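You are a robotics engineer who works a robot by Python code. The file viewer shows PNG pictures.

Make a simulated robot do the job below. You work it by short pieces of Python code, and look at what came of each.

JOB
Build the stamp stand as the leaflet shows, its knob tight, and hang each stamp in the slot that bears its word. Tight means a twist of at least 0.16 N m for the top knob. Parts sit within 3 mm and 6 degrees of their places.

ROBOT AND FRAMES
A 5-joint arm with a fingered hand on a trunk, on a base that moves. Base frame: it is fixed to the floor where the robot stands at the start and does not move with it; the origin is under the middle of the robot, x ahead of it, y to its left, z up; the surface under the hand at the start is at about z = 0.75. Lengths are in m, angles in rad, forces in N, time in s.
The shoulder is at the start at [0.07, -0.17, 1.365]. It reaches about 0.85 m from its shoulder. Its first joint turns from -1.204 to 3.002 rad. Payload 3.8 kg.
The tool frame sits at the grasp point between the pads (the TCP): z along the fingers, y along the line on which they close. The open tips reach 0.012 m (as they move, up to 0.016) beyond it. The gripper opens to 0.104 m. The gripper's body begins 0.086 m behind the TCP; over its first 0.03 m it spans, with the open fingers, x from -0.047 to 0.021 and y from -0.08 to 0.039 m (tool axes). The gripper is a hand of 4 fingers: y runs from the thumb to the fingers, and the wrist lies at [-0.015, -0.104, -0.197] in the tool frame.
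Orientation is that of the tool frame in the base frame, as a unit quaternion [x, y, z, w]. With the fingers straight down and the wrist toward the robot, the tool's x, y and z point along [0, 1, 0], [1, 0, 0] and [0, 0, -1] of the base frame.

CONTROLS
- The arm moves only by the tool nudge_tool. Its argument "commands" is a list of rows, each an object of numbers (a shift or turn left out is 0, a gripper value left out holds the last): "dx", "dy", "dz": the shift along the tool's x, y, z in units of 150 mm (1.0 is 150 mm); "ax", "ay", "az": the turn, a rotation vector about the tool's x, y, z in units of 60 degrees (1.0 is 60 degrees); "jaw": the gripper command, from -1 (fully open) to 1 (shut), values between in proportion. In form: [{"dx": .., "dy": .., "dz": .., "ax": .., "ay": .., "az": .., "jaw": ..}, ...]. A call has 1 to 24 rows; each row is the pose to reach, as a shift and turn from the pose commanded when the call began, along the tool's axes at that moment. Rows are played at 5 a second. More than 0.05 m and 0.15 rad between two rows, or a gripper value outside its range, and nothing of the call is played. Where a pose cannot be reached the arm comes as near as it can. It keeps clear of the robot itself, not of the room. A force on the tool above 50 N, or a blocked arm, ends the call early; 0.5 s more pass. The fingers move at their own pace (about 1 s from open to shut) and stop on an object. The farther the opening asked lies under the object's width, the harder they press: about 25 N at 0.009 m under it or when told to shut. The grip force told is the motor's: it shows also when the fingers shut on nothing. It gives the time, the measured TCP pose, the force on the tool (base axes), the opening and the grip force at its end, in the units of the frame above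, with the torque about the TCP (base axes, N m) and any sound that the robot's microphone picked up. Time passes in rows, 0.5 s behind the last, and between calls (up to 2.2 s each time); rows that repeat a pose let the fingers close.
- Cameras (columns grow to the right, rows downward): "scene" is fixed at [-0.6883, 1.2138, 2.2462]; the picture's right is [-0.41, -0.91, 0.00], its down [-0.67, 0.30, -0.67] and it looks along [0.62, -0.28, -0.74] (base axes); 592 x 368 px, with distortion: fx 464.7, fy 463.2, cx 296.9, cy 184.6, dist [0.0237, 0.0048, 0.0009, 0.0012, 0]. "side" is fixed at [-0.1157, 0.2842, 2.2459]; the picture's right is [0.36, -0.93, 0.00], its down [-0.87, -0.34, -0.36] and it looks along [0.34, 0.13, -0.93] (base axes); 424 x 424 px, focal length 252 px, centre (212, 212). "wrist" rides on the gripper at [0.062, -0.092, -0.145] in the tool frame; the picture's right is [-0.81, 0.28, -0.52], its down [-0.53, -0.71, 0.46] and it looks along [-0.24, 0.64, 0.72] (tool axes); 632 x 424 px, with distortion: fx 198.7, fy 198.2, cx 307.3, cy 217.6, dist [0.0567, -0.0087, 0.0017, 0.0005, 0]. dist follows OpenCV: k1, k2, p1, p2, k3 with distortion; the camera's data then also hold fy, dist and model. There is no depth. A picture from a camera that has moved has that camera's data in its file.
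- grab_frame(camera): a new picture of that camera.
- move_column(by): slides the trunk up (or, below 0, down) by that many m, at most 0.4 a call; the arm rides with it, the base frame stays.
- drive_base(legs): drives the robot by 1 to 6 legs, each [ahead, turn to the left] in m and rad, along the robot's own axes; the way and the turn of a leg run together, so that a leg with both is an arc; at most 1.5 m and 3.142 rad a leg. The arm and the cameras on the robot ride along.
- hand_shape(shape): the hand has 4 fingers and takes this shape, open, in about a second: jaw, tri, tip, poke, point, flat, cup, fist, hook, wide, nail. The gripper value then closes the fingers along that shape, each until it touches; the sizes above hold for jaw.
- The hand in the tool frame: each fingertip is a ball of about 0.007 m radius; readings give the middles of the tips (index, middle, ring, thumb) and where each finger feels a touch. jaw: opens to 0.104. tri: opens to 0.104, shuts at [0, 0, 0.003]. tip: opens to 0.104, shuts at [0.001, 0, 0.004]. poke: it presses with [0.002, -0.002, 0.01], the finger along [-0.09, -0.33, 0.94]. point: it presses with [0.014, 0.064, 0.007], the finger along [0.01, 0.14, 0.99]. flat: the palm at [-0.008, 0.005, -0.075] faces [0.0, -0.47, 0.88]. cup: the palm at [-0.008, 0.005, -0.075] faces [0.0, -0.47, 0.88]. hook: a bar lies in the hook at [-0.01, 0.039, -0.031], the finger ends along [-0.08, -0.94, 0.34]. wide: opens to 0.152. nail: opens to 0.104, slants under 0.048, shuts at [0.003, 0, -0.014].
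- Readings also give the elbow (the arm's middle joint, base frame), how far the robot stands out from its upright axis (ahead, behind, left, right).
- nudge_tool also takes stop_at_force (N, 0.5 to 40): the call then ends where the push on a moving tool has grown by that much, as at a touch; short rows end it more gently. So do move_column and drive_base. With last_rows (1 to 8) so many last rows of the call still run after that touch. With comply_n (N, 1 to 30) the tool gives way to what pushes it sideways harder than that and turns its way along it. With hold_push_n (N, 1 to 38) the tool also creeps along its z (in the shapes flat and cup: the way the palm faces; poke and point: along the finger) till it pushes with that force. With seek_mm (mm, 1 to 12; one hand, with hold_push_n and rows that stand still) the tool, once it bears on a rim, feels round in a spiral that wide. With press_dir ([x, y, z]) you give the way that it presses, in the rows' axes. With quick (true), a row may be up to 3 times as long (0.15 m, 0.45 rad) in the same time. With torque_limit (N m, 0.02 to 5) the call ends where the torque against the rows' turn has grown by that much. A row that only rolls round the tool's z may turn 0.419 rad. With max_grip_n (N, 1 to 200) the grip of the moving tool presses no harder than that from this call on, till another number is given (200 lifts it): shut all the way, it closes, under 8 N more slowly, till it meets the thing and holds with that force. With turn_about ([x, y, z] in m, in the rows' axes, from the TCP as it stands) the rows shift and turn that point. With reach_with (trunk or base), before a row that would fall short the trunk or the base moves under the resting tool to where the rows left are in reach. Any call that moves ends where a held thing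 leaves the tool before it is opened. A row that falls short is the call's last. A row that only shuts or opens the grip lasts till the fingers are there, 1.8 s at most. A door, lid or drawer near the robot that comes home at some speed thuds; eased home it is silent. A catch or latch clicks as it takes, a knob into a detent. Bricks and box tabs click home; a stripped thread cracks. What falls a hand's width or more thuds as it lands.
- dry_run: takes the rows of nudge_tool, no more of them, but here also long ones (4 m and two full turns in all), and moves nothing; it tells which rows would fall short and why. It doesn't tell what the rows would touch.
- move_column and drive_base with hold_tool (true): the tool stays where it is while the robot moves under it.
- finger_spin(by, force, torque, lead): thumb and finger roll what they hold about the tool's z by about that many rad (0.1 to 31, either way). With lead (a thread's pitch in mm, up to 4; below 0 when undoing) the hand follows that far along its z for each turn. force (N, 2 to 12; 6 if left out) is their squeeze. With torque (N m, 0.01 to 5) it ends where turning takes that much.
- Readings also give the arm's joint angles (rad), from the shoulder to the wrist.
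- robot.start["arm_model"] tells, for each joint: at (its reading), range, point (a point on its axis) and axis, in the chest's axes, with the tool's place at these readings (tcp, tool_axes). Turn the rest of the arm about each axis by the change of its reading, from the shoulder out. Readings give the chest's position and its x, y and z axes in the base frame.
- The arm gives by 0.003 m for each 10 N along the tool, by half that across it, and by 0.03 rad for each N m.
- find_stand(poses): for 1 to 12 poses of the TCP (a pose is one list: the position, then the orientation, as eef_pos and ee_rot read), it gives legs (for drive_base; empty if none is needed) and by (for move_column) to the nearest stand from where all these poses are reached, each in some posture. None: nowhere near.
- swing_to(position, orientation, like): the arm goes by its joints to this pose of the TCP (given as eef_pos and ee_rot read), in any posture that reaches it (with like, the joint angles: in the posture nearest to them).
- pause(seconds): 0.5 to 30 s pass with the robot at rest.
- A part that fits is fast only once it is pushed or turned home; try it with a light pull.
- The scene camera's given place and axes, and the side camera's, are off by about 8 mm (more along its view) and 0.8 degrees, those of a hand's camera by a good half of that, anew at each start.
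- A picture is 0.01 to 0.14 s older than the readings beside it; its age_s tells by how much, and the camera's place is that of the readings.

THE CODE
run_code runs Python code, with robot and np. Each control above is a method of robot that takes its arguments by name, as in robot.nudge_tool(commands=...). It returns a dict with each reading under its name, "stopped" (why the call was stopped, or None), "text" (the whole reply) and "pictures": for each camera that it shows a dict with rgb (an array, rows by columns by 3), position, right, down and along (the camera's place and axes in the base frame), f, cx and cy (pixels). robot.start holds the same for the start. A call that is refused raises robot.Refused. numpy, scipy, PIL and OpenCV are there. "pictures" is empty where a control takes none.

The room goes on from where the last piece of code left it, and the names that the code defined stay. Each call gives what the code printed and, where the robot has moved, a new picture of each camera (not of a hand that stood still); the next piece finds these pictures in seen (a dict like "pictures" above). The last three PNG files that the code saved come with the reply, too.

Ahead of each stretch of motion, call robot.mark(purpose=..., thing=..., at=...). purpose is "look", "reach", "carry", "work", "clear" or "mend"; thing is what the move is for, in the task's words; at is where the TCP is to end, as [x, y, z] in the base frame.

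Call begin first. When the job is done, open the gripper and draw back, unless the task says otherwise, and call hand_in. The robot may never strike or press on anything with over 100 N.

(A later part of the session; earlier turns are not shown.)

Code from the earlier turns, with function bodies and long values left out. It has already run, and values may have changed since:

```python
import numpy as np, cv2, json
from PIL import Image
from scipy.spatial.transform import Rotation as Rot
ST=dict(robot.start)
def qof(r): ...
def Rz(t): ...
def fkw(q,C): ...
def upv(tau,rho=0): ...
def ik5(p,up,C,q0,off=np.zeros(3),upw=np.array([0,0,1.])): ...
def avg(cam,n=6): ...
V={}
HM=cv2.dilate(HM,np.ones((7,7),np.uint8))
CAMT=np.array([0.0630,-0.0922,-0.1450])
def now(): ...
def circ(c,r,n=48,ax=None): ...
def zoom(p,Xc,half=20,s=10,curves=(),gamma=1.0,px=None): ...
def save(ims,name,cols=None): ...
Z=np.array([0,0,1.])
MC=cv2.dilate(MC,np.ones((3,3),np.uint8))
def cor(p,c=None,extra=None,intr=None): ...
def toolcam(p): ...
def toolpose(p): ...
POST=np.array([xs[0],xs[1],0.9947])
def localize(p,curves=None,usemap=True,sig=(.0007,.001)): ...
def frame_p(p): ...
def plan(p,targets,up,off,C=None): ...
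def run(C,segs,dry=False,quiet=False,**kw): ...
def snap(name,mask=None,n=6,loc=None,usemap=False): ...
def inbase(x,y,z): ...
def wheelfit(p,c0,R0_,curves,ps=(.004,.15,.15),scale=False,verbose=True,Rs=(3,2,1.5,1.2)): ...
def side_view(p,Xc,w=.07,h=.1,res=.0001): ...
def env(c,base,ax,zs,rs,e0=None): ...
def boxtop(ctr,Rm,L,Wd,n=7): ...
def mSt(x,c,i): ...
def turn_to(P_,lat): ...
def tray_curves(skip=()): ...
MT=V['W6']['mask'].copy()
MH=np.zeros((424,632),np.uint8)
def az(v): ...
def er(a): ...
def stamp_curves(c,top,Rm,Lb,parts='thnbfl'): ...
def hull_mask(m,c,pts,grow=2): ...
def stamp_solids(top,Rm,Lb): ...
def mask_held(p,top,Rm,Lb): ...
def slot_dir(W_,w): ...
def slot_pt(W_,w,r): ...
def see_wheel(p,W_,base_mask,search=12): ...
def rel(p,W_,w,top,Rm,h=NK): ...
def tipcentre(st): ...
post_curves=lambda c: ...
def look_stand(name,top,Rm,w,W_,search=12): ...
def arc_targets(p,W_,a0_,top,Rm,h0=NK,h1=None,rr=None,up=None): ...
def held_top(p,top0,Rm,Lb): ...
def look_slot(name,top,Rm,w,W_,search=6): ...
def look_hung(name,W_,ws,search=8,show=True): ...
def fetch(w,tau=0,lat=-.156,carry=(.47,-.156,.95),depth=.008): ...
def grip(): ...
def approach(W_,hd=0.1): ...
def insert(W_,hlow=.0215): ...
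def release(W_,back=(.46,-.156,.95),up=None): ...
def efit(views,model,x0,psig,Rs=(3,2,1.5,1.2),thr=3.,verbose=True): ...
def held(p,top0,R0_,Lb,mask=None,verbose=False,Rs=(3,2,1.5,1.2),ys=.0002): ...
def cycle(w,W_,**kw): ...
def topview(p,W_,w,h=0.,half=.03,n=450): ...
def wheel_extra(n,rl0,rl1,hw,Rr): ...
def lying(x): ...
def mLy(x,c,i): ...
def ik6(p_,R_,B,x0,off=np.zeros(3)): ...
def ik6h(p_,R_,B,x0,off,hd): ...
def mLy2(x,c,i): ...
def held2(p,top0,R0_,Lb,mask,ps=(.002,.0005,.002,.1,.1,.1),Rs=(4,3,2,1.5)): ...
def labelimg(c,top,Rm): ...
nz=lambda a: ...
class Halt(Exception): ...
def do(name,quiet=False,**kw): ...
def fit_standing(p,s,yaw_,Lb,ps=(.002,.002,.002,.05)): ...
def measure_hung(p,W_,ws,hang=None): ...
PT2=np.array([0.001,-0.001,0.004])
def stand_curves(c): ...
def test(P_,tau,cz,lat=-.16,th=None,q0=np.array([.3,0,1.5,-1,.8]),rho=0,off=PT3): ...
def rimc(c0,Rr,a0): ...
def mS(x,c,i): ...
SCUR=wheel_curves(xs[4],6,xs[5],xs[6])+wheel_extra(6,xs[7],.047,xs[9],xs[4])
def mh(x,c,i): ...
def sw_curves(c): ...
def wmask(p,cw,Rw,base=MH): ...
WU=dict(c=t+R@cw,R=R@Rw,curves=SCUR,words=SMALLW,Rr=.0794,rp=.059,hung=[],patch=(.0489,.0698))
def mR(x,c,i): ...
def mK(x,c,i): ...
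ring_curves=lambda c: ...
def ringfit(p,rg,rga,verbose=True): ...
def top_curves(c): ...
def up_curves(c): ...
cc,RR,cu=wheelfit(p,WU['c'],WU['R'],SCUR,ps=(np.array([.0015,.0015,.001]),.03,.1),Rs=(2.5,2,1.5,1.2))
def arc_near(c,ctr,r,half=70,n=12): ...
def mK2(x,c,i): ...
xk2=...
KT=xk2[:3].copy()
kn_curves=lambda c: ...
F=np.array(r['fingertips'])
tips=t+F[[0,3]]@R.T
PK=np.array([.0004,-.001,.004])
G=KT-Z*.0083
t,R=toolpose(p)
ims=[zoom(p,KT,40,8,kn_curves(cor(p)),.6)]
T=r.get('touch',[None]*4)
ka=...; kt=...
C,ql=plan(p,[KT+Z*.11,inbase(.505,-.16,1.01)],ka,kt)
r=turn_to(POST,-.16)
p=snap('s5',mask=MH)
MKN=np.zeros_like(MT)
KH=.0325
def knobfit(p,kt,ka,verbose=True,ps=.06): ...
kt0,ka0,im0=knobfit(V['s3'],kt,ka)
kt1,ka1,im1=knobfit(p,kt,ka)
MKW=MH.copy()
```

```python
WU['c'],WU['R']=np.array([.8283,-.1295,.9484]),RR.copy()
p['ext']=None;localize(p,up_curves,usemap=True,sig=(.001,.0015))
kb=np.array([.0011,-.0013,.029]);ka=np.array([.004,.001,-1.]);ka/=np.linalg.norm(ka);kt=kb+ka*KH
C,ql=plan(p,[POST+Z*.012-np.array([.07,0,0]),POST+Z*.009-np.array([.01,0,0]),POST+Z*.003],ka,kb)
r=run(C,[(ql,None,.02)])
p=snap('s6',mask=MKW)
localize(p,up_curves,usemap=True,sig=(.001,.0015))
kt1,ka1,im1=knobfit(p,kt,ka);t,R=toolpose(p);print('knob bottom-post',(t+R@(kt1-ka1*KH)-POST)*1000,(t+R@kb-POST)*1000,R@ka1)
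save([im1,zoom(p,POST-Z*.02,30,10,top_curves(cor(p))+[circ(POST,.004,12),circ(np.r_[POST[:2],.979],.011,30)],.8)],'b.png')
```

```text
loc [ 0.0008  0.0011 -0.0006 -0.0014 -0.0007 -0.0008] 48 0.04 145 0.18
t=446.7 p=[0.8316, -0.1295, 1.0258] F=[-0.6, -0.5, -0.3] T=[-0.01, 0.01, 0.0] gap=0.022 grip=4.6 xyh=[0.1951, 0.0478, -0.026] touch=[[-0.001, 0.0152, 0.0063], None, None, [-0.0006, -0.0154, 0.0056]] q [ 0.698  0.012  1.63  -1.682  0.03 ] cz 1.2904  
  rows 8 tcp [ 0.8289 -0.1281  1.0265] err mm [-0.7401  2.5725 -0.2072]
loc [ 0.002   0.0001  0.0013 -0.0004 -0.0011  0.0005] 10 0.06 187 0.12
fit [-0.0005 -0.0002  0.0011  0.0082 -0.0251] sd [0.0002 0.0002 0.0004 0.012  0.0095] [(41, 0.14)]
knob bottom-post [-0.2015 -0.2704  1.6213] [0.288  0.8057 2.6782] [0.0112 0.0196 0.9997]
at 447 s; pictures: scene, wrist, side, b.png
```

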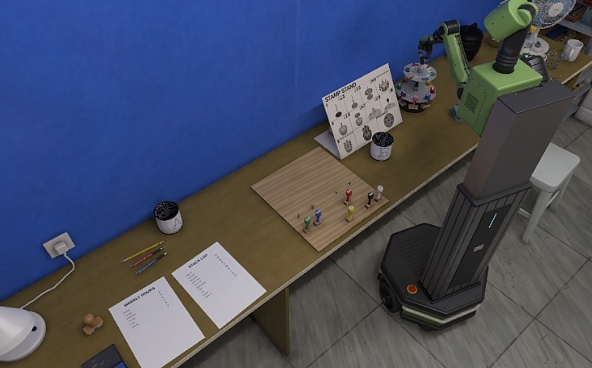

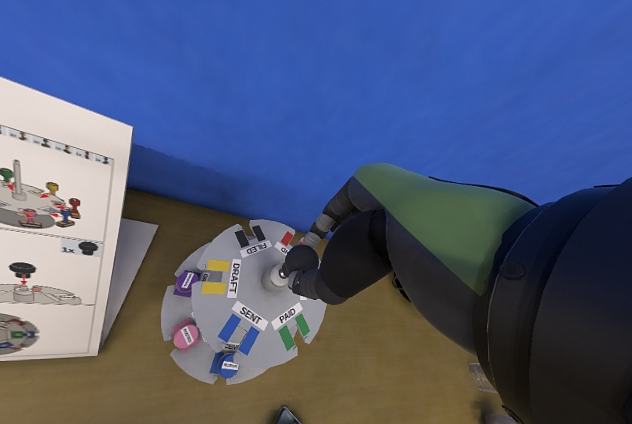

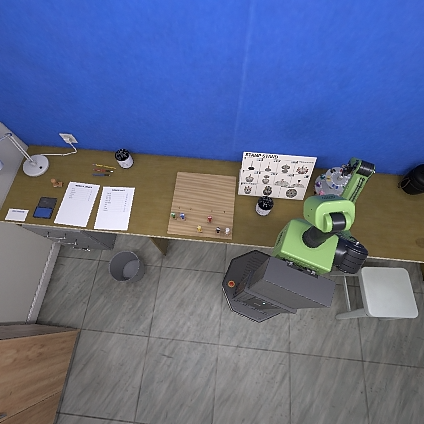

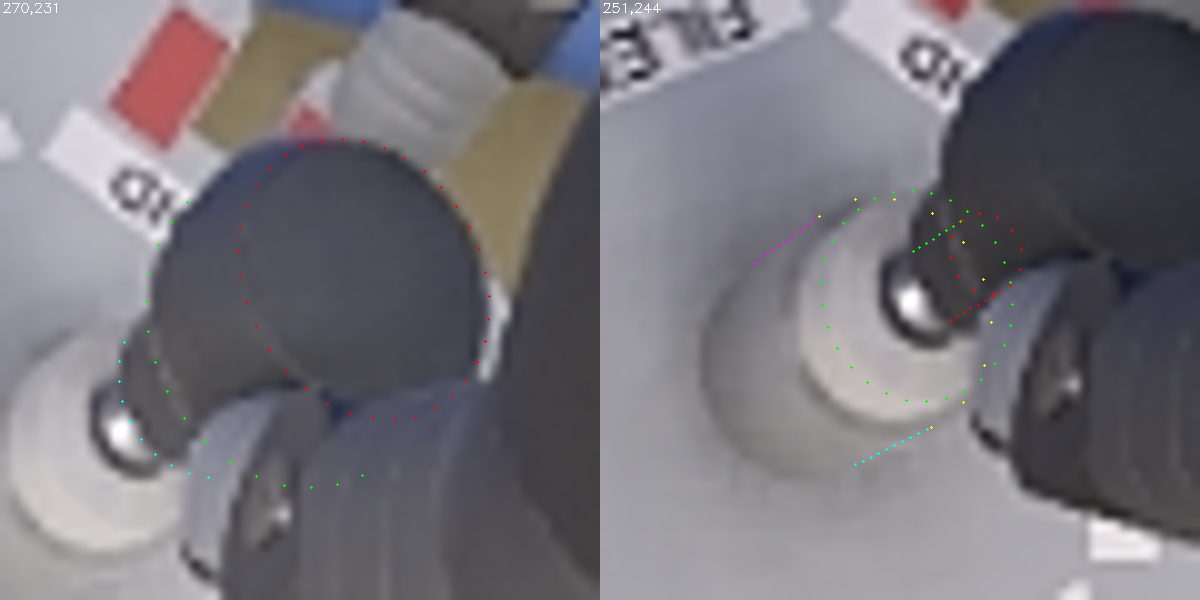

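```python
kb=kt1-ka1*KH;t,R=toolpose(p);Pw=t+R@kb
C,ql=plan(p,[Pw+np.array([.0002,.0002,-.012])],R.T@Z,kb)
r=run(C,[(ql,None,.003)],stop_at_force=2)
print(r['fingertips'],r.get('touch'))
p=snap('s7',mask=MKW)
localize(p,up_curves,usemap=True,sig=(.001,.0015))
kt1,ka1,im1=knobfit(p,kt1,ka1);t,R=toolpose(p);print('knob bottom-post',(t+R@(kt1-ka1*KH)-POST)*1000,'top',(t+R@kt1-POST)*1000,R@ka1,kt1)
save([im1,zoom(p,POST-Z*.01,30,10,[circ(np.r_[POST[:2],.979],.011,30)],.8)],'b.png')
```

```text
t=448.2 p=[0.8309, -0.1298, 1.0171] F=[1.0, 1.0, 0.9] T=[-0.01, -0.01, 0.05] gap=0.0262 grip=4.2 xyh=[0.1951, 0.0478, -0.026] touch=[[-0.0016, 0.0149, 0.0064], None, None, [-0.0015, -0.0158, 0.0056]] q [ 0.682  0.014  1.621 -1.658  0.031] cz 1.2904 STOP: stopped in row 5: the force on the tool changed by as much as was asked; the commanded pose now lies on the row's line, as far along as the tool got {'stopped in row 5': "the force on the tool changed by as much as was asked; the commanded pose now lies on the row's line, as far along as the tool got"}
  rows 5 tcp [ 0.8298 -0.13    1.0177] err mm [-0.4053 -0.2139  3.2841]
[[-0.0001, 0.0193, 0.0037], [-0.0074, -0.0024, -0.0568], [-0.0247, -0.0047, -0.064], [0.0008, -0.0207, 0.0035]] [[-0.0016, 0.0149, 0.0064], None, None, [-0.0015, -0.0158, 0.0056]]
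loc [ 0.0005 -0.0002  0.0003  0.0002 -0.0012 -0.0012] 8 0.12 185 0.12
fit [-0.0001  0.0001  0.0003  0.0299  0.0007] sd [0.0002 0.0002 0.0004 0.0122 0.0106] [(44, 0.12)]
knob bottom-post [-0.5147 -0.6069 -7.2758] top [ 0.7491 -0.0306 25.1945] [0.0389 0.0177 0.9991] [ 0.0008 -0.0011 -0.0022]
at 448 s; pictures: scene, wrist, side, b.png
```

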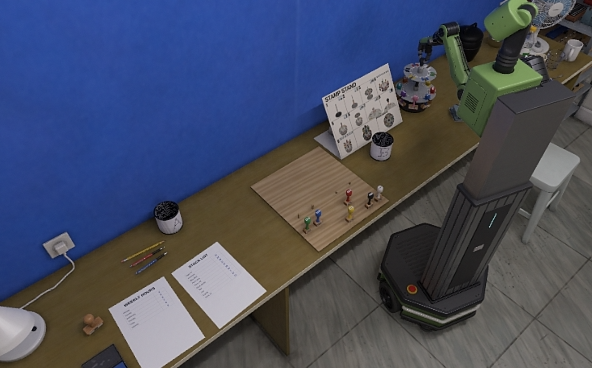

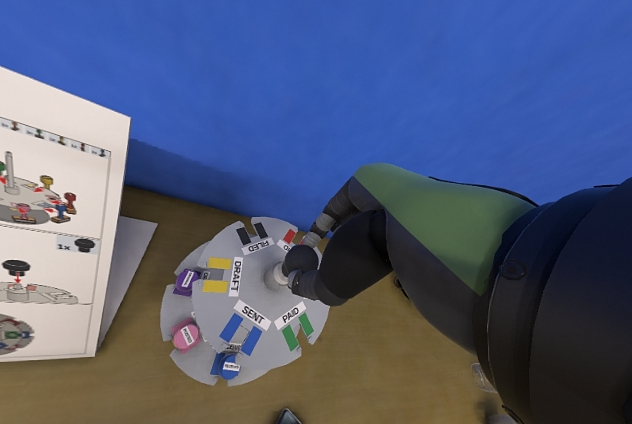

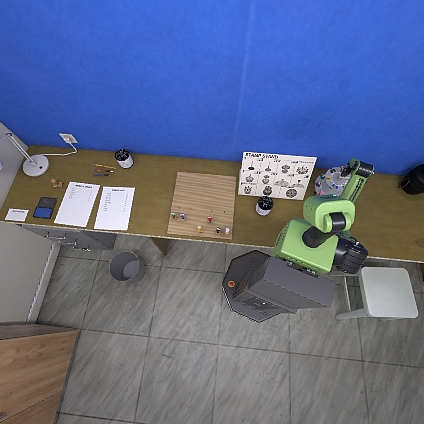

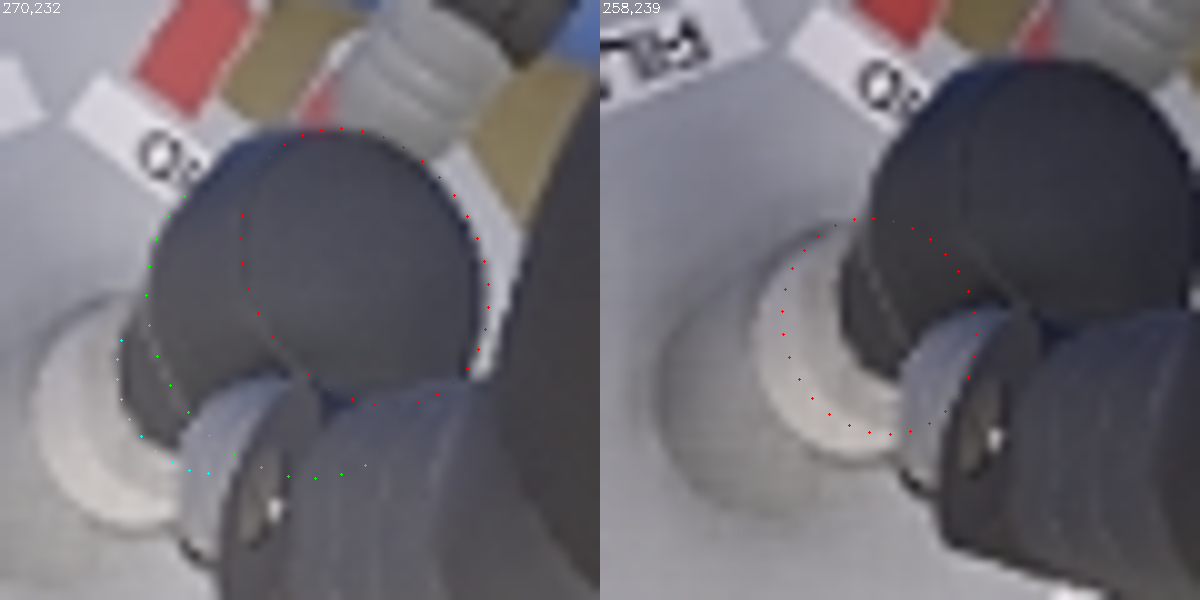

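```python
robot.mark(purpose='work',thing='top knob',at=[.8298,-.13,1.008])
r=robot.finger_spin(by=6.28,force=6,torque=.2,lead=2.5)
print(r['text']);ST.update(r)
print([k for k in r])
p=snap('s8',mask=MKW)
localize(p,up_curves,usemap=True,sig=(.001,.0015))
t,R=toolpose(p)
kt1,ka1,im1=knobfit(p,kt1,R.T@Z);print('knob bottom-post',(t+R@(kt1-ka1*KH)-POST)*1000,'top',(t+R@kt1-POST)*1000,R@ka1,kt1)
save([im1,zoom(p,POST-Z*.01,30,10,[circ(np.r_[POST[:2],.979],.011,30)],.8)],'b.png')
```

```text
clock: 470.7
eef_pos: [0.83, -0.1289, 1.0149]
ee_rot: [0.727, 0.687, 0.003, -0.002]
ft_force: [0.3, -0.8, -0.4]
wrist_torque: [0.0, -0.03, 0.0]
finger_gap: 0.0307
finger_force: 0.2
shape: tip
fingertips: [[0.0059, 0.0233, 0.0042], [-0.0079, -0.0027, -0.0504], [-0.0253, -0.0065, -0.0577], [-0.0065, -0.0241, 0.003]]
joint angles: [0.679, 0.012, 0.0, 1.62, 0.0, -1.653, 0.031]
elbow: [0.4968, -0.1357, 1.0468]
trunk travel left (down, up): [-0.743, 0.197]
robot x, y, heading: [0.1951, 0.0478, -0.026]
stands out: [0.691, 0.272, 0.309, 0.309]
chest position: [0.1924, 0.0474, 1.2904]
chest axes: [[0.9997, -0.025, 0.0], [0.025, 0.9997, 0.0001], [0.0, -0.0001, 1.0]]
fingers rolled: 6.301
strokes: 11
['stopped', 'text', 'clock', 'eef_pos', 'ee_rot', 'ft_force', 'wrist_torque', 'finger_gap', 'finger_force', 'shape', 'fingertips', 'joint angles', 'elbow', 'trunk travel left (down, up)', 'robot x, y, heading', 'stands out', 'chest position', 'chest axes', 'fingers rolled', 'strokes', 'pictures']
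loc [ 0.0014  0.001   0.0008 -0.0008 -0.0013 -0.0008] 8 0.1 184 0.12
fit [-0.0003 -0.0002 -0.0003 -0.0131  0.0072] sd [0.0002 0.0002 0.0004 0.0104 0.0108] [(43, 0.18)]
knob bottom-post [ 0.9071 -0.1228 -9.5692] top [ 0.4701 -0.3326 22.9272] [-0.0134 -0.0065  0.9999] [ 0.0005 -0.0013 -0.0024]
at 471 s; pictures: scene, wrist, side, b.png
```

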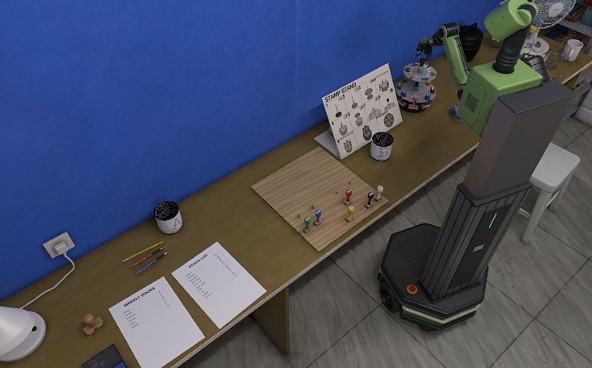

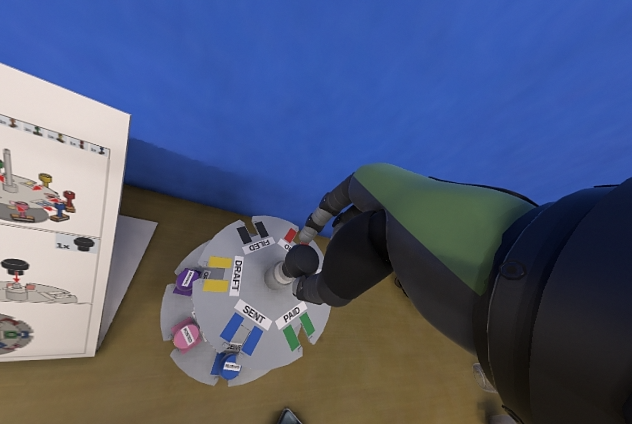

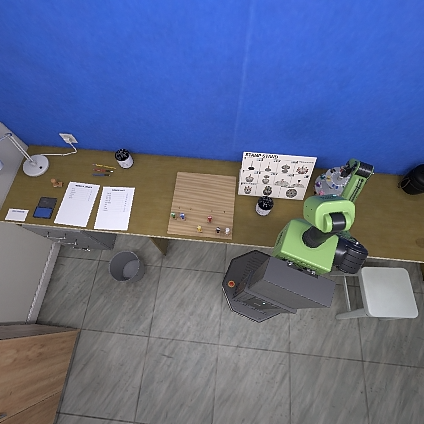

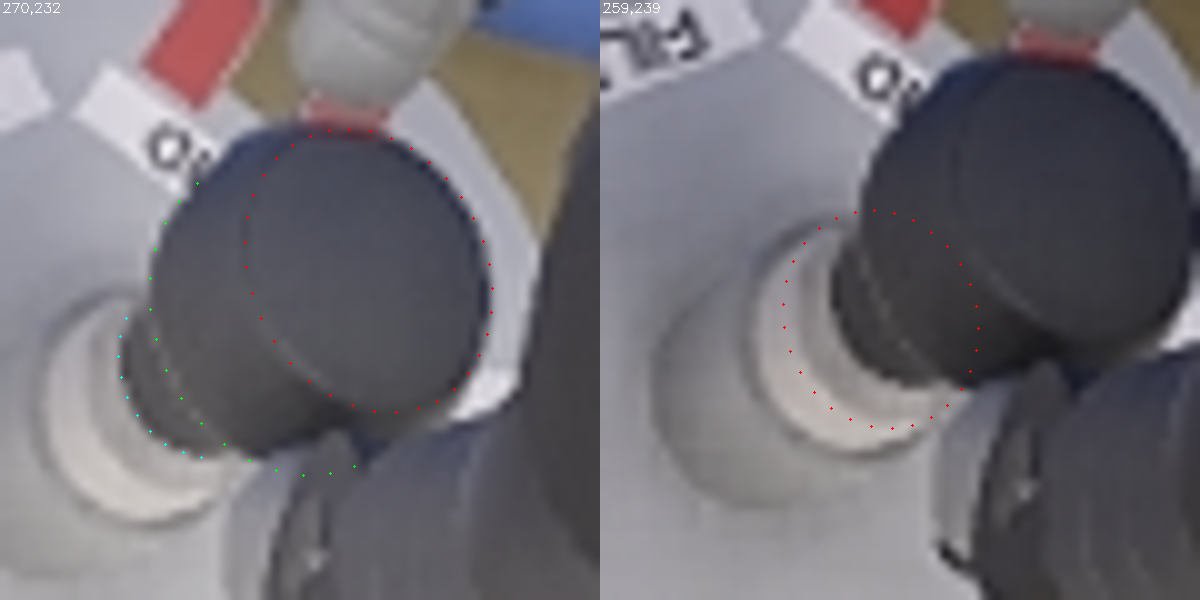

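```python
r=robot.finger_spin(by=17,force=6,torque=.21,lead=2.5)
print(r['text'],r['stopped']);ST.update(r)
def kstate(name):
    global kt1,ka1,p
    p=snap(name,mask=MKW)
    localize(p,up_curves,usemap=True,sig=(.001,.0015))
    t,R=toolpose(p)
    kt1,ka1,im1=knobfit(p,kt1,R.T@Z,ps=.02);print('knob bottom-post',(t+R@(kt1-ka1*KH)-POST)*1000,'top',(t+R@kt1-POST)*1000,R@ka1,kt1)
    save([im1,zoom(p,POST-Z*.01,30,10,[circ(np.r_[POST[:2],.979],.011,30)],.8)],'b.png')
kstate('s9')
```

```text
clock: 524.3
eef_pos: [0.831, -0.1301, 1.0121]
ee_rot: [0.726, 0.687, 0.003, -0.001]
ft_force: [1.1, -0.4, 1.0]
mean force: [0.83, -0.37, 0.66]
wrist_torque: [0.0, 0.0, -0.01]
finger_gap: 0.0248
finger_force: 8.4
shape: tip
fingertips: [[-0.0005, 0.0194, 0.0042], [-0.0089, -0.0016, -0.0591], [-0.0256, -0.0048, -0.0648], [-0.0001, -0.0201, 0.0035]]
touch: [[-0.0001, 0.0146, 0.0064], -, -, [0.0003, -0.0154, 0.0049]]
joint angles: [0.674, 0.014, 0.0, 1.621, 0.0, -1.648, 0.028]
elbow: [0.4925, -0.1336, 1.0437]
trunk travel left (down, up): [-0.743, 0.197]
robot x, y, heading: [0.1951, 0.0478, -0.026]
stands out: [0.687, 0.272, 0.309, 0.309]
chest position: [0.1925, 0.0474, 1.2904]
chest axes: [[0.9997, -0.0251, -0.0001], [0.0251, 0.9997, 0.0002], [0.0001, -0.0002, 1.0]]
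fingers rolled: 14.818
strokes: 23
stopped: the wrist has no room to roll the wrist has no room to roll
loc [ 0.0005  0.0018 -0.0009 -0.0008 -0.0014 -0.0007] 5 0.1 184 0.11
fit [0.0007 0.0003 0.0005 0.012  0.0055] sd [0.0002 0.0002 0.0004 0.0097 0.0094] [(45, 0.24)]
knob bottom-post [  0.1721   0.0331 -12.1387] top [ 0.5516 -0.1656 20.3585] [ 0.0117 -0.0061  0.9999] [ 0.0011 -0.001  -0.0019]
at 524 s; pictures: scene, wrist, side, b.png
```

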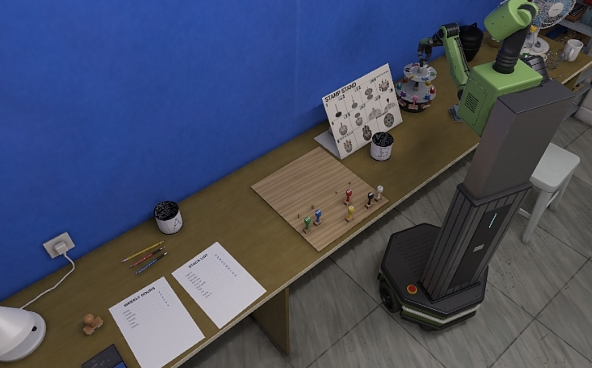

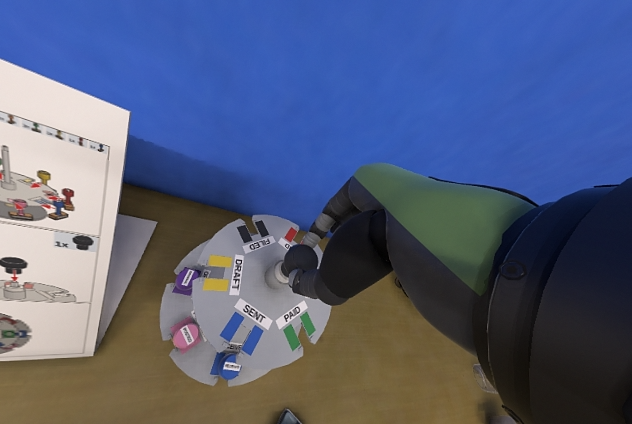

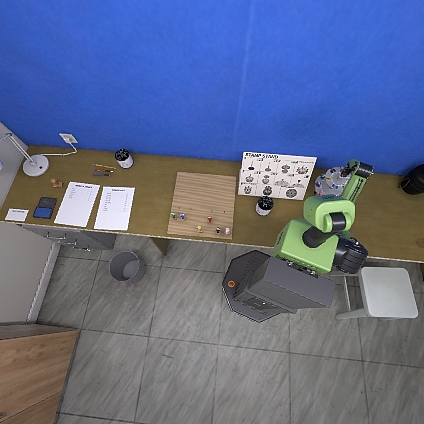

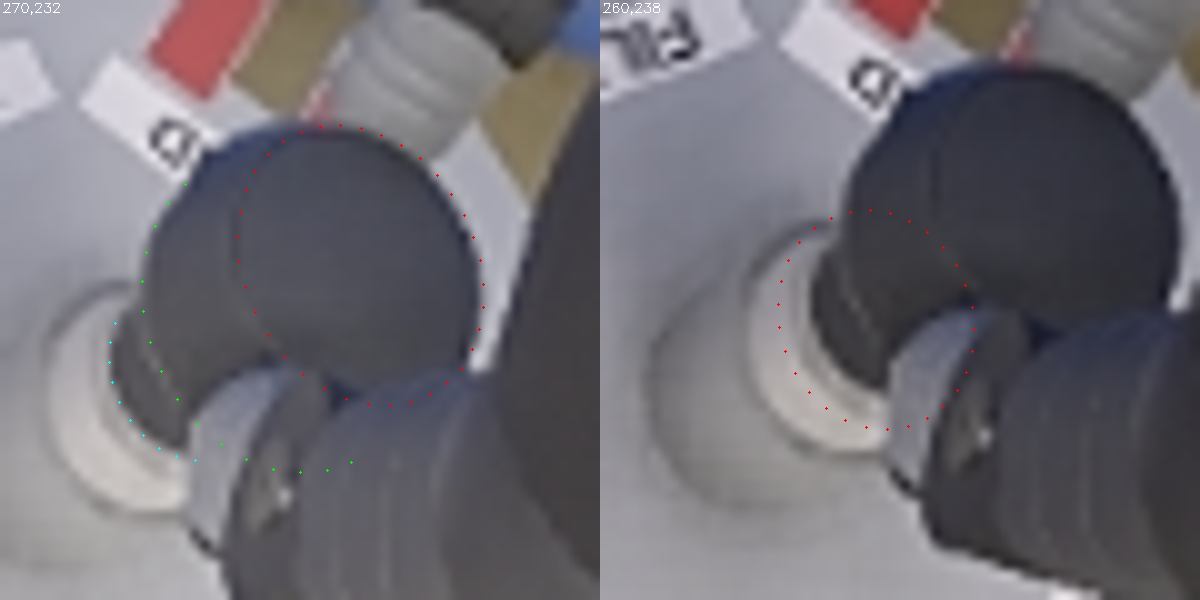

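```python
t,R=toolpose(p);Kw=t+R@kt1;print(Kw,t+R@PK)
C=frame_p(p);q=qof(ST);Gk=np.r_[POST[:2],Kw[2]-.009]
for tau in [0,-5,-10,-15,-10,-5,0,5,10,15,20,25,30,35]:
    q,e=ik5(Gk,upv(tau),C,q,PK);tt,Rr_=fkw(q,C);print(tau,q.round(3),round(e,5),round(az(Rr_[:,1]),1))
# seat check from all pictures with the knob on the post
vv=['s7','s8','s9']
for k in vv:
    pp=V[k];c=cor(pp)
    def m(x,c,i):
        top=np.r_[POST[:2]+x[:2],x[2]];return [circ(top,.0127,36),arc_near(c,top-Z*.0139,.0149,80,16),arc_near(c,top-Z*KH,.0093,55,10)]
    efit([dict(pp,mask=MKN)],m,[0,0,{'s7':1.0199,'s8':1.0176,'s9':1.015}[k]],[.0003,.0003,.002],Rs=(2,1.5,1.2,1),thr=2)
    def m(x,c,i):
        top=np.r_[POST[:2]+x[:2],x[2]];return [arc_near(c,top,.011,70,14),arc_near(c,top-Z*.008,.011,70,14)]
    efit([dict(pp,mask=MKN)],m,[0,0,.979],[.0003,.0003,.002],Rs=(1.5,1.2,1),thr=1)
```

```text
[ 0.829  -0.1296  1.0151] [ 0.829  -0.1302  1.0092]
0 [ 0.669  0.012  1.619 -1.642  0.016] 0.0 357.5
-5 [ 0.672  0.001  1.616 -1.637 -0.143] 0.0 5.2
-10 [ 0.665 -0.01   1.625 -1.625 -0.298] 0.0 12.6
-15 [ 0.649 -0.021  1.646 -1.606 -0.445] 0.0 19.5
-10 [ 0.665 -0.01   1.625 -1.625 -0.298] 0.0 12.6
-5 [ 0.672  0.001  1.616 -1.637 -0.143] 0.0 5.2
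0 [ 0.669  0.012  1.619 -1.642  0.016] 0.0 357.5
5 [ 0.657  0.022  1.634 -1.64   0.173] 0.0 350.0
10 [ 0.636  0.031  1.659 -1.63   0.326] 0.0 342.8
15 [ 0.608  0.039  1.691 -1.611  0.47 ] 0.0 336.2
20 [ 0.575  0.046  1.727 -1.581  0.603] 0.0 330.3
25 [ 0.536  0.052  1.764 -1.541  0.724] 0.0 325.2
30 [ 0.495  0.057  1.8   -1.49   0.834] 0.0 320.8
35 [ 0.451  0.061  1.832 -1.428  0.934] 0.0 317.1
fit [0.     0.0001 1.0202] sd [0.0002 0.0002 0.0004] [(44, 0.21)]
fit [-0.0001 -0.0002  0.98  ] sd [0.0002 0.0002 0.0006] [(25, 0.3)]
fit [ 0.0001 -0.0001  1.0184] sd [0.0002 0.0002 0.0004] [(43, 0.23)]
fit [-0.0001 -0.0002  0.9804] sd [0.0002 0.0002 0.0006] [(26, 0.39)]
fit [0.0002 0.0002 1.0152] sd [0.0002 0.0002 0.0004] [(42, 0.16)]
fit [-0.0001 -0.0002  0.98  ] sd [0.0002 0.0002 0.0006] [(24, 0.27)]
at 524 s; pictures: none, as the robot has not moved
```

```python
Gk=np.r_[POST[:2]+[.0002,0],1.0152-.0092]
C,ql=plan(p,[Gk+Z*.001,Gk],[upv(-5),upv(-10)],PK)
r=run(C,[('wait',1,.037),(ql,.037,.01,.08)])
p=snap('t1',mask=MKW);localize(p,up_curves,usemap=True,sig=(.001,.0015));t,R=toolpose(p)
print('pinch-goal',(t+R@PK-Gk)*1000,R.T@Z,az(R[:,1]),r['fingertips'])
top=np.r_[POST[:2],1.0152];F=np.array(r['fingertips'])
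save([zoom(p,top-Z*.01,30,12,[circ(top,.0127,36),t+F[[0,3]]@R.T],.7)],'b.png')
```

```text
t=526.8 p=[0.829, -0.1264, 1.0084] F=[0.7, 0.7, 0.3] T=[0.02, 0.02, -0.03] gap=0.0367 grip=0.0 xyh=[0.1951, 0.0478, -0.026] q [ 0.665 -0.012  1.621 -1.623 -0.3  ] cz 1.2904  
  rows 6 tcp [ 0.8301 -0.1269  1.0082] err mm [ 0.4914  1.9728 -1.7616]
loc [ 0.0017  0.0007 -0.0005  0.0003 -0.0006 -0.0007] 13 0.08 189 0.13
pinch-goal [ 0.4808  0.5402 -0.6172] [-0.1724 -0.0025 -0.985 ] 12.81129660742784 [[0.0003, 0.0253, 0.004], [-0.0091, -0.0049, -0.0479], [-0.0258, -0.0067, -0.0547], [-0.0003, -0.0251, 0.0029]]
at 527 s; pictures: scene, wrist, side, b.png
```

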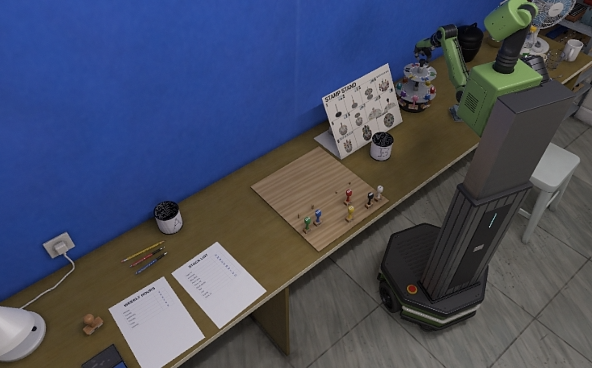

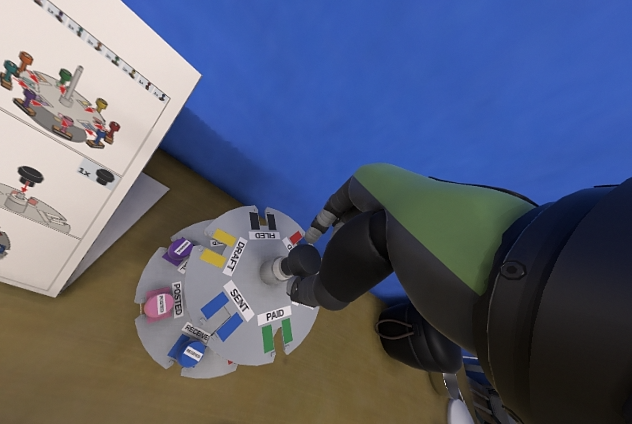

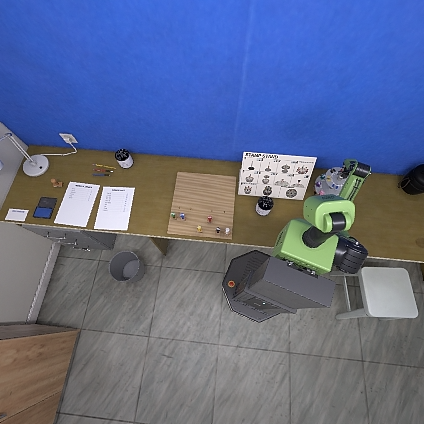

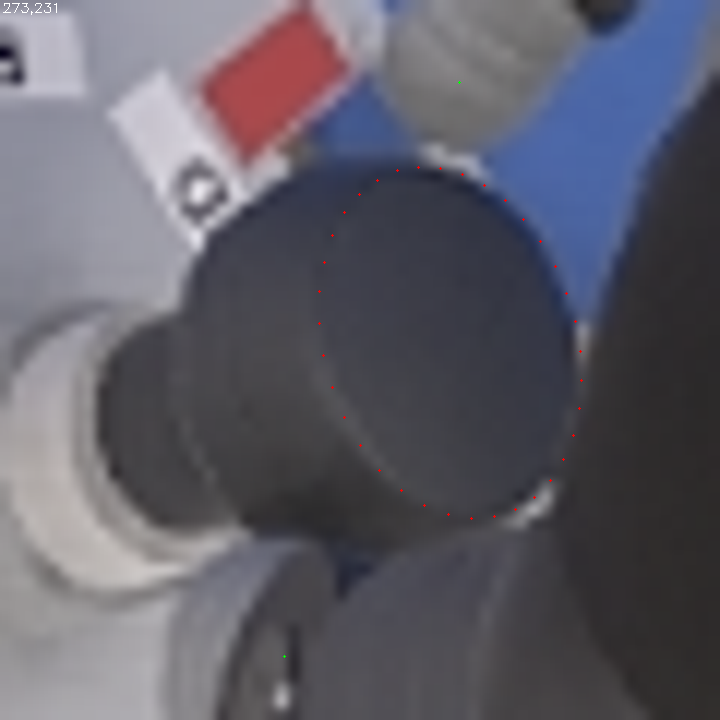

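```python
C=frame_p(p)
r=run(C,[('wait',2,'shut')],max_grip_n=22);print(r['fingertips'],r.get('touch'))
Pw=t+R@PK-np.array([.0003,.0003,-.0003])
taus=[-5,0,5,10,15,20]
C,ql=plan(p,[Pw]*len(taus),[upv(x) for x in taus],PK)
r=run(C,[(ql,None,.01,.042)],torque_limit=.18,stop_at_force=6)
print(r['text'])
t2,R2=now();print('tau',np.degrees(np.arcsin((R2.T@Z)[0])),'yaw',az(R2[:,1]))
```

```text
t=527.9 p=[0.8293, -0.1266, 1.0092] F=[-0.6, -0.1, -0.9] Fm=[-0.12, -0.16, 0.13] T=[-0.06, 0.03, -0.01] gap=0.027 grip=11.8 xyh=[0.1951, 0.0478, -0.026] touch=[[-0.0001, 0.0157, 0.0028], None, None, [-0.0012, -0.016, 0.004]] q [ 0.665 -0.01   1.621 -1.623 -0.3  ] cz 1.2904  
  rows 2 tcp [ 0.8303 -0.1276  1.01  ] err mm [0.2646 0.7408 0.6543]
[[0.0002, 0.0198, 0.0038], [-0.008, -0.0043, -0.0525], [-0.0245, -0.0071, -0.0594], [0.0, -0.0214, 0.003]] [[-0.0001, 0.0157, 0.0028], None, None, [-0.0012, -0.016, 0.004]]
t=530.5 p=[0.8297, -0.1262, 1.0094] F=[1.3, -0.7, 1.3] T=[0.0, 0.05, 0.05] gap=0.0246 grip=21.8 xyh=[0.1951, 0.0478, -0.028] touch=[[0.001, 0.0144, 0.0042], None, None, [-0.0011, -0.0159, 0.0039]] q [ 0.672  0.003  1.614 -1.639 -0.066] cz 1.2904 STOP: stopped in row 8: the torque grew by the amount asked; the commanded pose is now the measured one {'stopped in row 8': 'the torque grew by the amount asked; the commanded pose is now the measured one'}
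  rows 22 tcp [ 0.8319 -0.1275  1.0098] err mm [3.0335 3.6909 0.4818]
clock: 530.5
eef_pos: [0.8297, -0.1262, 1.0094]
ee_rot: [0.697, 0.716, -0.015, 0.015]
ft_force: [1.3, -0.7, 1.3]
wrist_torque: [0.0, 0.05, 0.05]
finger_gap: 0.0246
finger_force: 21.8
shape: tip
fingertips: [[0.0025, 0.0185, 0.0044], [-0.0085, -0.0027, -0.0591], [-0.0253, -0.0053, -0.0662], [-0.002, -0.0201, 0.0031]]
touch: [[0.001, 0.0144, 0.0042], -, -, [-0.0011, -0.0159, 0.0039]]
joint angles: [0.672, 0.003, 0.0, 1.614, 0.0, -1.639, -0.066]
elbow: [0.4937, -0.1277, 1.0405]
joints allow a turn about the tool's z of: [0.0, 0.0]
trunk travel left (down, up): [-0.743, 0.197]
robot x, y, heading: [0.1951, 0.0478, -0.028]
stands out: [0.687, 0.272, 0.309, 0.309]
chest position: [0.1925, 0.0475, 1.2904]
chest axes: [[0.9997, -0.0257, -0.0001], [0.0257, 0.9997, 0.0001], [0.0001, -0.0001, 1.0]]
stopped in row 8: the torque grew by the amount asked; the commanded pose is now the measured one
tau -2.390943635570494 yaw 1.6025370918410093
at 530 s; pictures: scene, wrist, side
```

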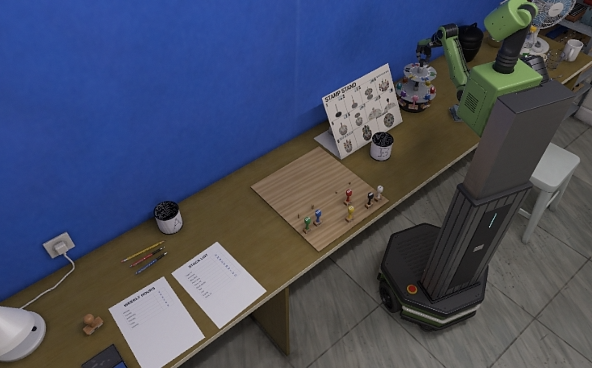

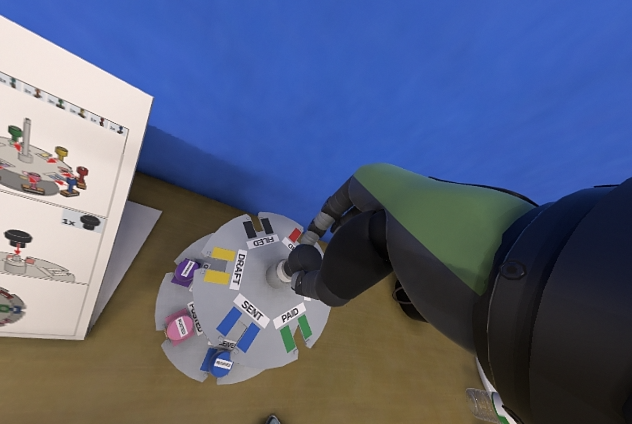

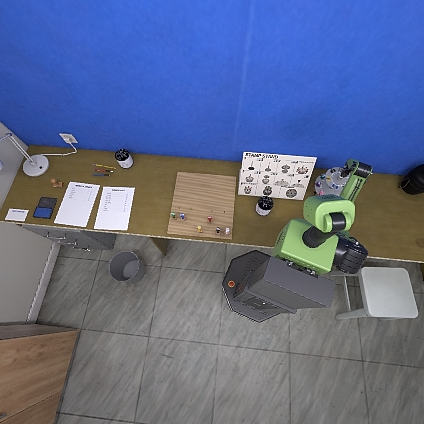

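```python
def turn_knob(name,tau1,lim=.3,dP=np.zeros(3)):
    global p
    p=snap(name,mask=MKW,n=3);localize(p,up_curves,usemap=True,sig=(.001,.0015));t,R=toolpose(p)
    tau0=np.degrees(np.arcsin((R.T@Z)[0]));print('pinch-goal',(t+R@PK-Gk)*1000,'tau',tau0,'yaw',az(R[:,1]))
    taus=np.linspace(tau0,tau1,4)[1:];Pw=t+R@PK+dP
    C,ql=plan(p,[Pw]*len(taus),[upv(x) for x in taus],PK)
    r=run(C,[(ql,None,.01,.04),('wait',3,None)],torque_limit=lim,stop_at_force=6)
    print(r['fingertips'],r.get('touch'),r.get('mean force'),r.get('mean torque'))
    t2,R2=now();print('tau',np.degrees(np.arcsin((R2.T@Z)[0])),'yaw',az(R2[:,1]));return r
r=turn_knob('t2',6)
print(r['text'])
```

```text
loc [-0.      0.0017 -0.001  -0.0008 -0.0011 -0.0014] 7 0.08 181 0.11
pinch-goal [ 0.1574  1.4471 -0.3692] tau -2.4096484562804843 yaw 1.65990413677885
t=531.7 p=[0.8306, -0.1241, 1.0117] F=[4.3, 7.6, 3.0] T=[0.05, -0.02, 0.02] gap=0.0153 grip=21.5 xyh=[0.1951, 0.0478, -0.026] q [ 0.67   0.005  1.62  -1.639 -0.005] cz 1.291 STOP: stopped in row 4: the force on the tool changed by as much as was asked; the commanded pose now lies on the row's line, as far along as the tool got {'stopped in row 4': "the force on the tool changed by as much as was asked; the commanded pose now lies on the row's line, as far along as the tool got"}
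  rows 10 tcp [ 0.8315 -0.1242  1.0133] err mm [1.8313 4.7255 3.7071]
[[0.0021, 0.005, -0.0003], [-0.0085, -0.0027, -0.0591], [-0.0253, -0.0053, -0.0662], [0.0063, -0.0033, -0.0015]] None None None
tau -0.561614648210069 yaw 358.75841808202597
clock: 531.7
eef_pos: [0.8306, -0.1241, 1.0117]
ee_rot: [0.715, 0.699, -0.001, 0.005]
ft_force: [4.3, 7.6, 3.0]
wrist_torque: [0.05, -0.02, 0.02]
finger_gap: 0.0153
finger_force: 21.5
shape: tip
fingertips: [[0.0021, 0.005, -0.0003], [-0.0085, -0.0027, -0.0591], [-0.0253, -0.0053, -0.0662], [0.0063, -0.0033, -0.0015]]
joint angles: [0.67, 0.005, 0.0, 1.62, 0.0, -1.639, -0.005]
elbow: [0.493, -0.1307, 1.0442]
joints allow a turn about the tool's z of: [0.0, 0.0]
trunk travel left (down, up): [-0.743, 0.197]
robot x, y, heading: [0.1951, 0.0478, -0.026]
stands out: [0.685, 0.272, 0.309, 0.309]
chest position: [0.1904, 0.0508, 1.291]
chest axes: [[0.9997, -0.0243, 0.0004], [0.0243, 0.9997, -0.0015], [-0.0003, 0.0015, 1.0]]
stopped in row 4: the force on the tool changed by as much as was asked; the commanded pose now lies on the row's line, as far along as the tool got
at 532 s; pictures: scene, wrist, side
```

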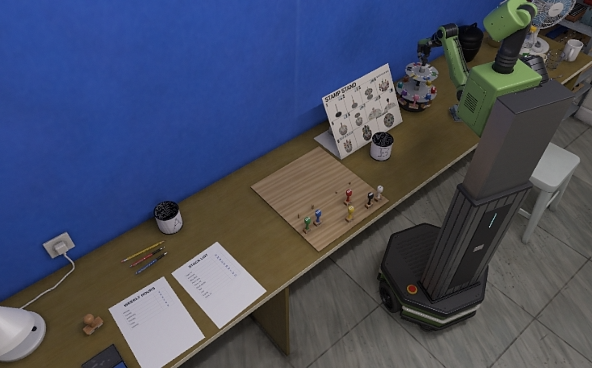

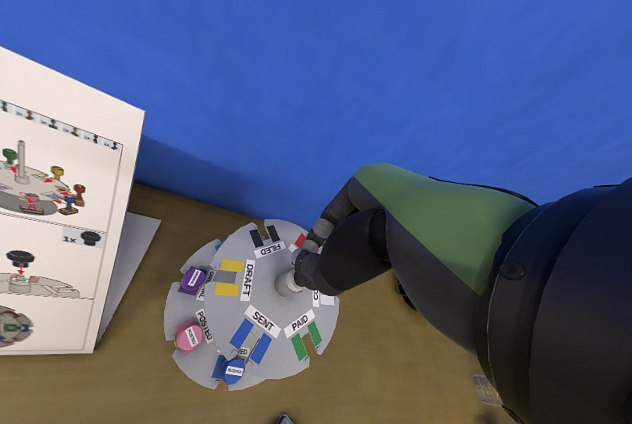

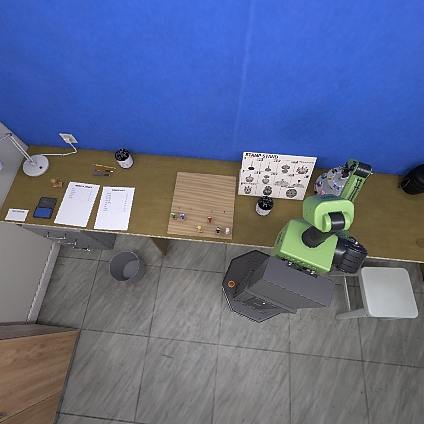

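```python
p_old=V['t2'];pw=seen['wrist']
p=snap('t3',mask=MC,n=4)
save([np.array(Image.fromarray(x_['rgb'][150:410,130:400].astype(np.uint8)).resize((648,624),Image.BICUBIC)) for x_ in (p_old,pw,p)],'a.png')
s=avg('scene',6);d=avg('side',6)
save([np.array(Image.fromarray(s['rgb'][45:125,380:460]).resize((720,720),Image.BICUBIC)),np.array(Image.fromarray(d['rgb'][145:225,295:375]).resize((720,720),Image.BICUBIC))],'b.png')
print(p['position'],p_old['position'],pw['position'])
```

```text
[ 0.7397 -0.0578  1.157 ] [ 0.7376 -0.0611  1.1519] [ 0.7397 -0.0578  1.157 ]
at 532 s; pictures: a.png, b.png
```

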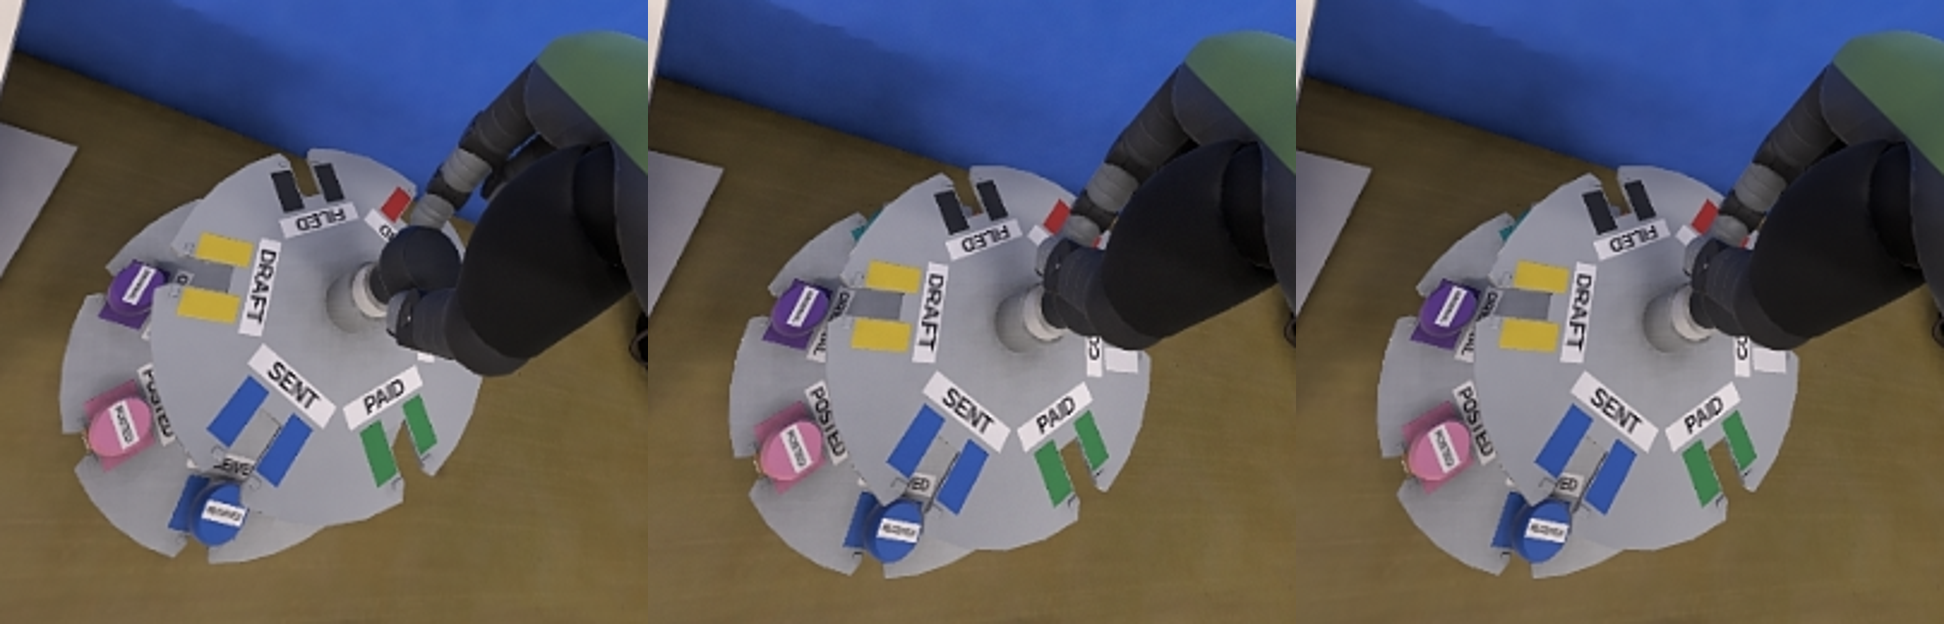

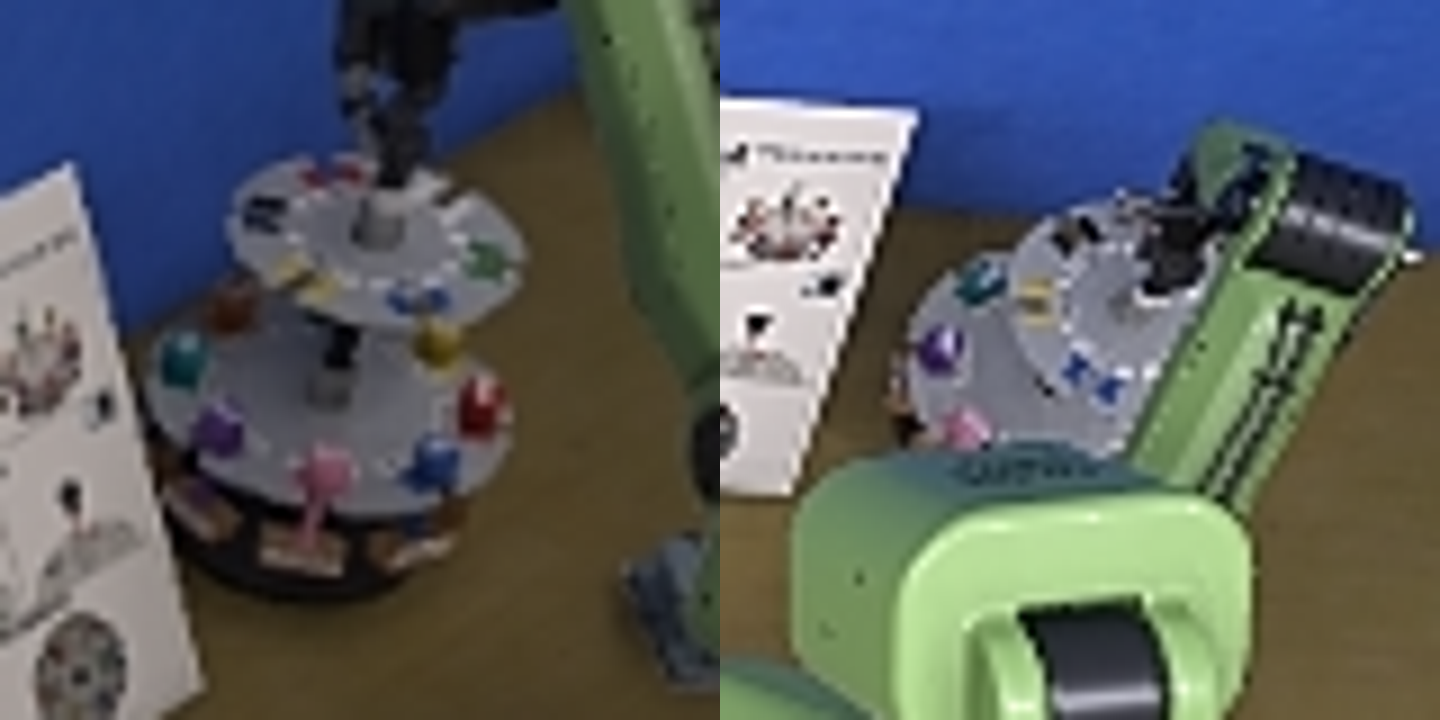

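```python
p['mask']=MKW;localize(p,None,usemap=True,sig=(.001,.0015))
best=None
c0=WU['c']+np.array([-.006,-.011,.002]);R0=Rot.from_rotvec([.05,-.03,0]).as_matrix()@WU['R']
cc,RR,cu=wheelfit(p,c0,R0,SCUR,ps=(np.array([.006,.006,.004]),.08,.1),Rs=(6,5,4,3,2,1.5,1.2))
print(cc,(cc-WU['c'])*1000,RR[:,2],az(RR[:,0]),az(WU['R'][:,0]))
t,R=toolpose(p);F=np.array(ST['fingertips']);kn=cc+RR[:,2]*(1.0067-.9484)
print('knob centre',kn,(kn-np.r_[POST[:2],1.0067])*1000,'in tool',R.T@(kn-t),'tips',F[[0,3]])
save([zoom(p,cc,100,5,cu+[kn+circ(np.zeros(3),.0155,30)@RR.T],.8)],'a.png')
```

```text
loc [ 0.0001  0.0016  0.0003 -0.0011 -0.0004 -0.0001] 8 0.04 0 
fit [ 0.8252 -0.137   0.9514 -0.0093  0.0148 -0.0057] sd [0.0001 0.0001 0.0002 0.0026 0.003  0.0011] [(171, 0.09)]
[ 0.8252 -0.137   0.9514] [-3.1315 -7.4804  3.0057] [-0.013  -0.0412  0.9991] 228.13905883758315 228.4957654053559
knob centre [ 0.8244 -0.1394  1.0097] [-4.0683 -9.9768  2.9514] in tool [-0.0143 -0.0056  0.0027] tips [[ 0.0021  0.005  -0.0003]
 [ 0.0063 -0.0033 -0.0015]]
at 532 s; pictures: a.png
```

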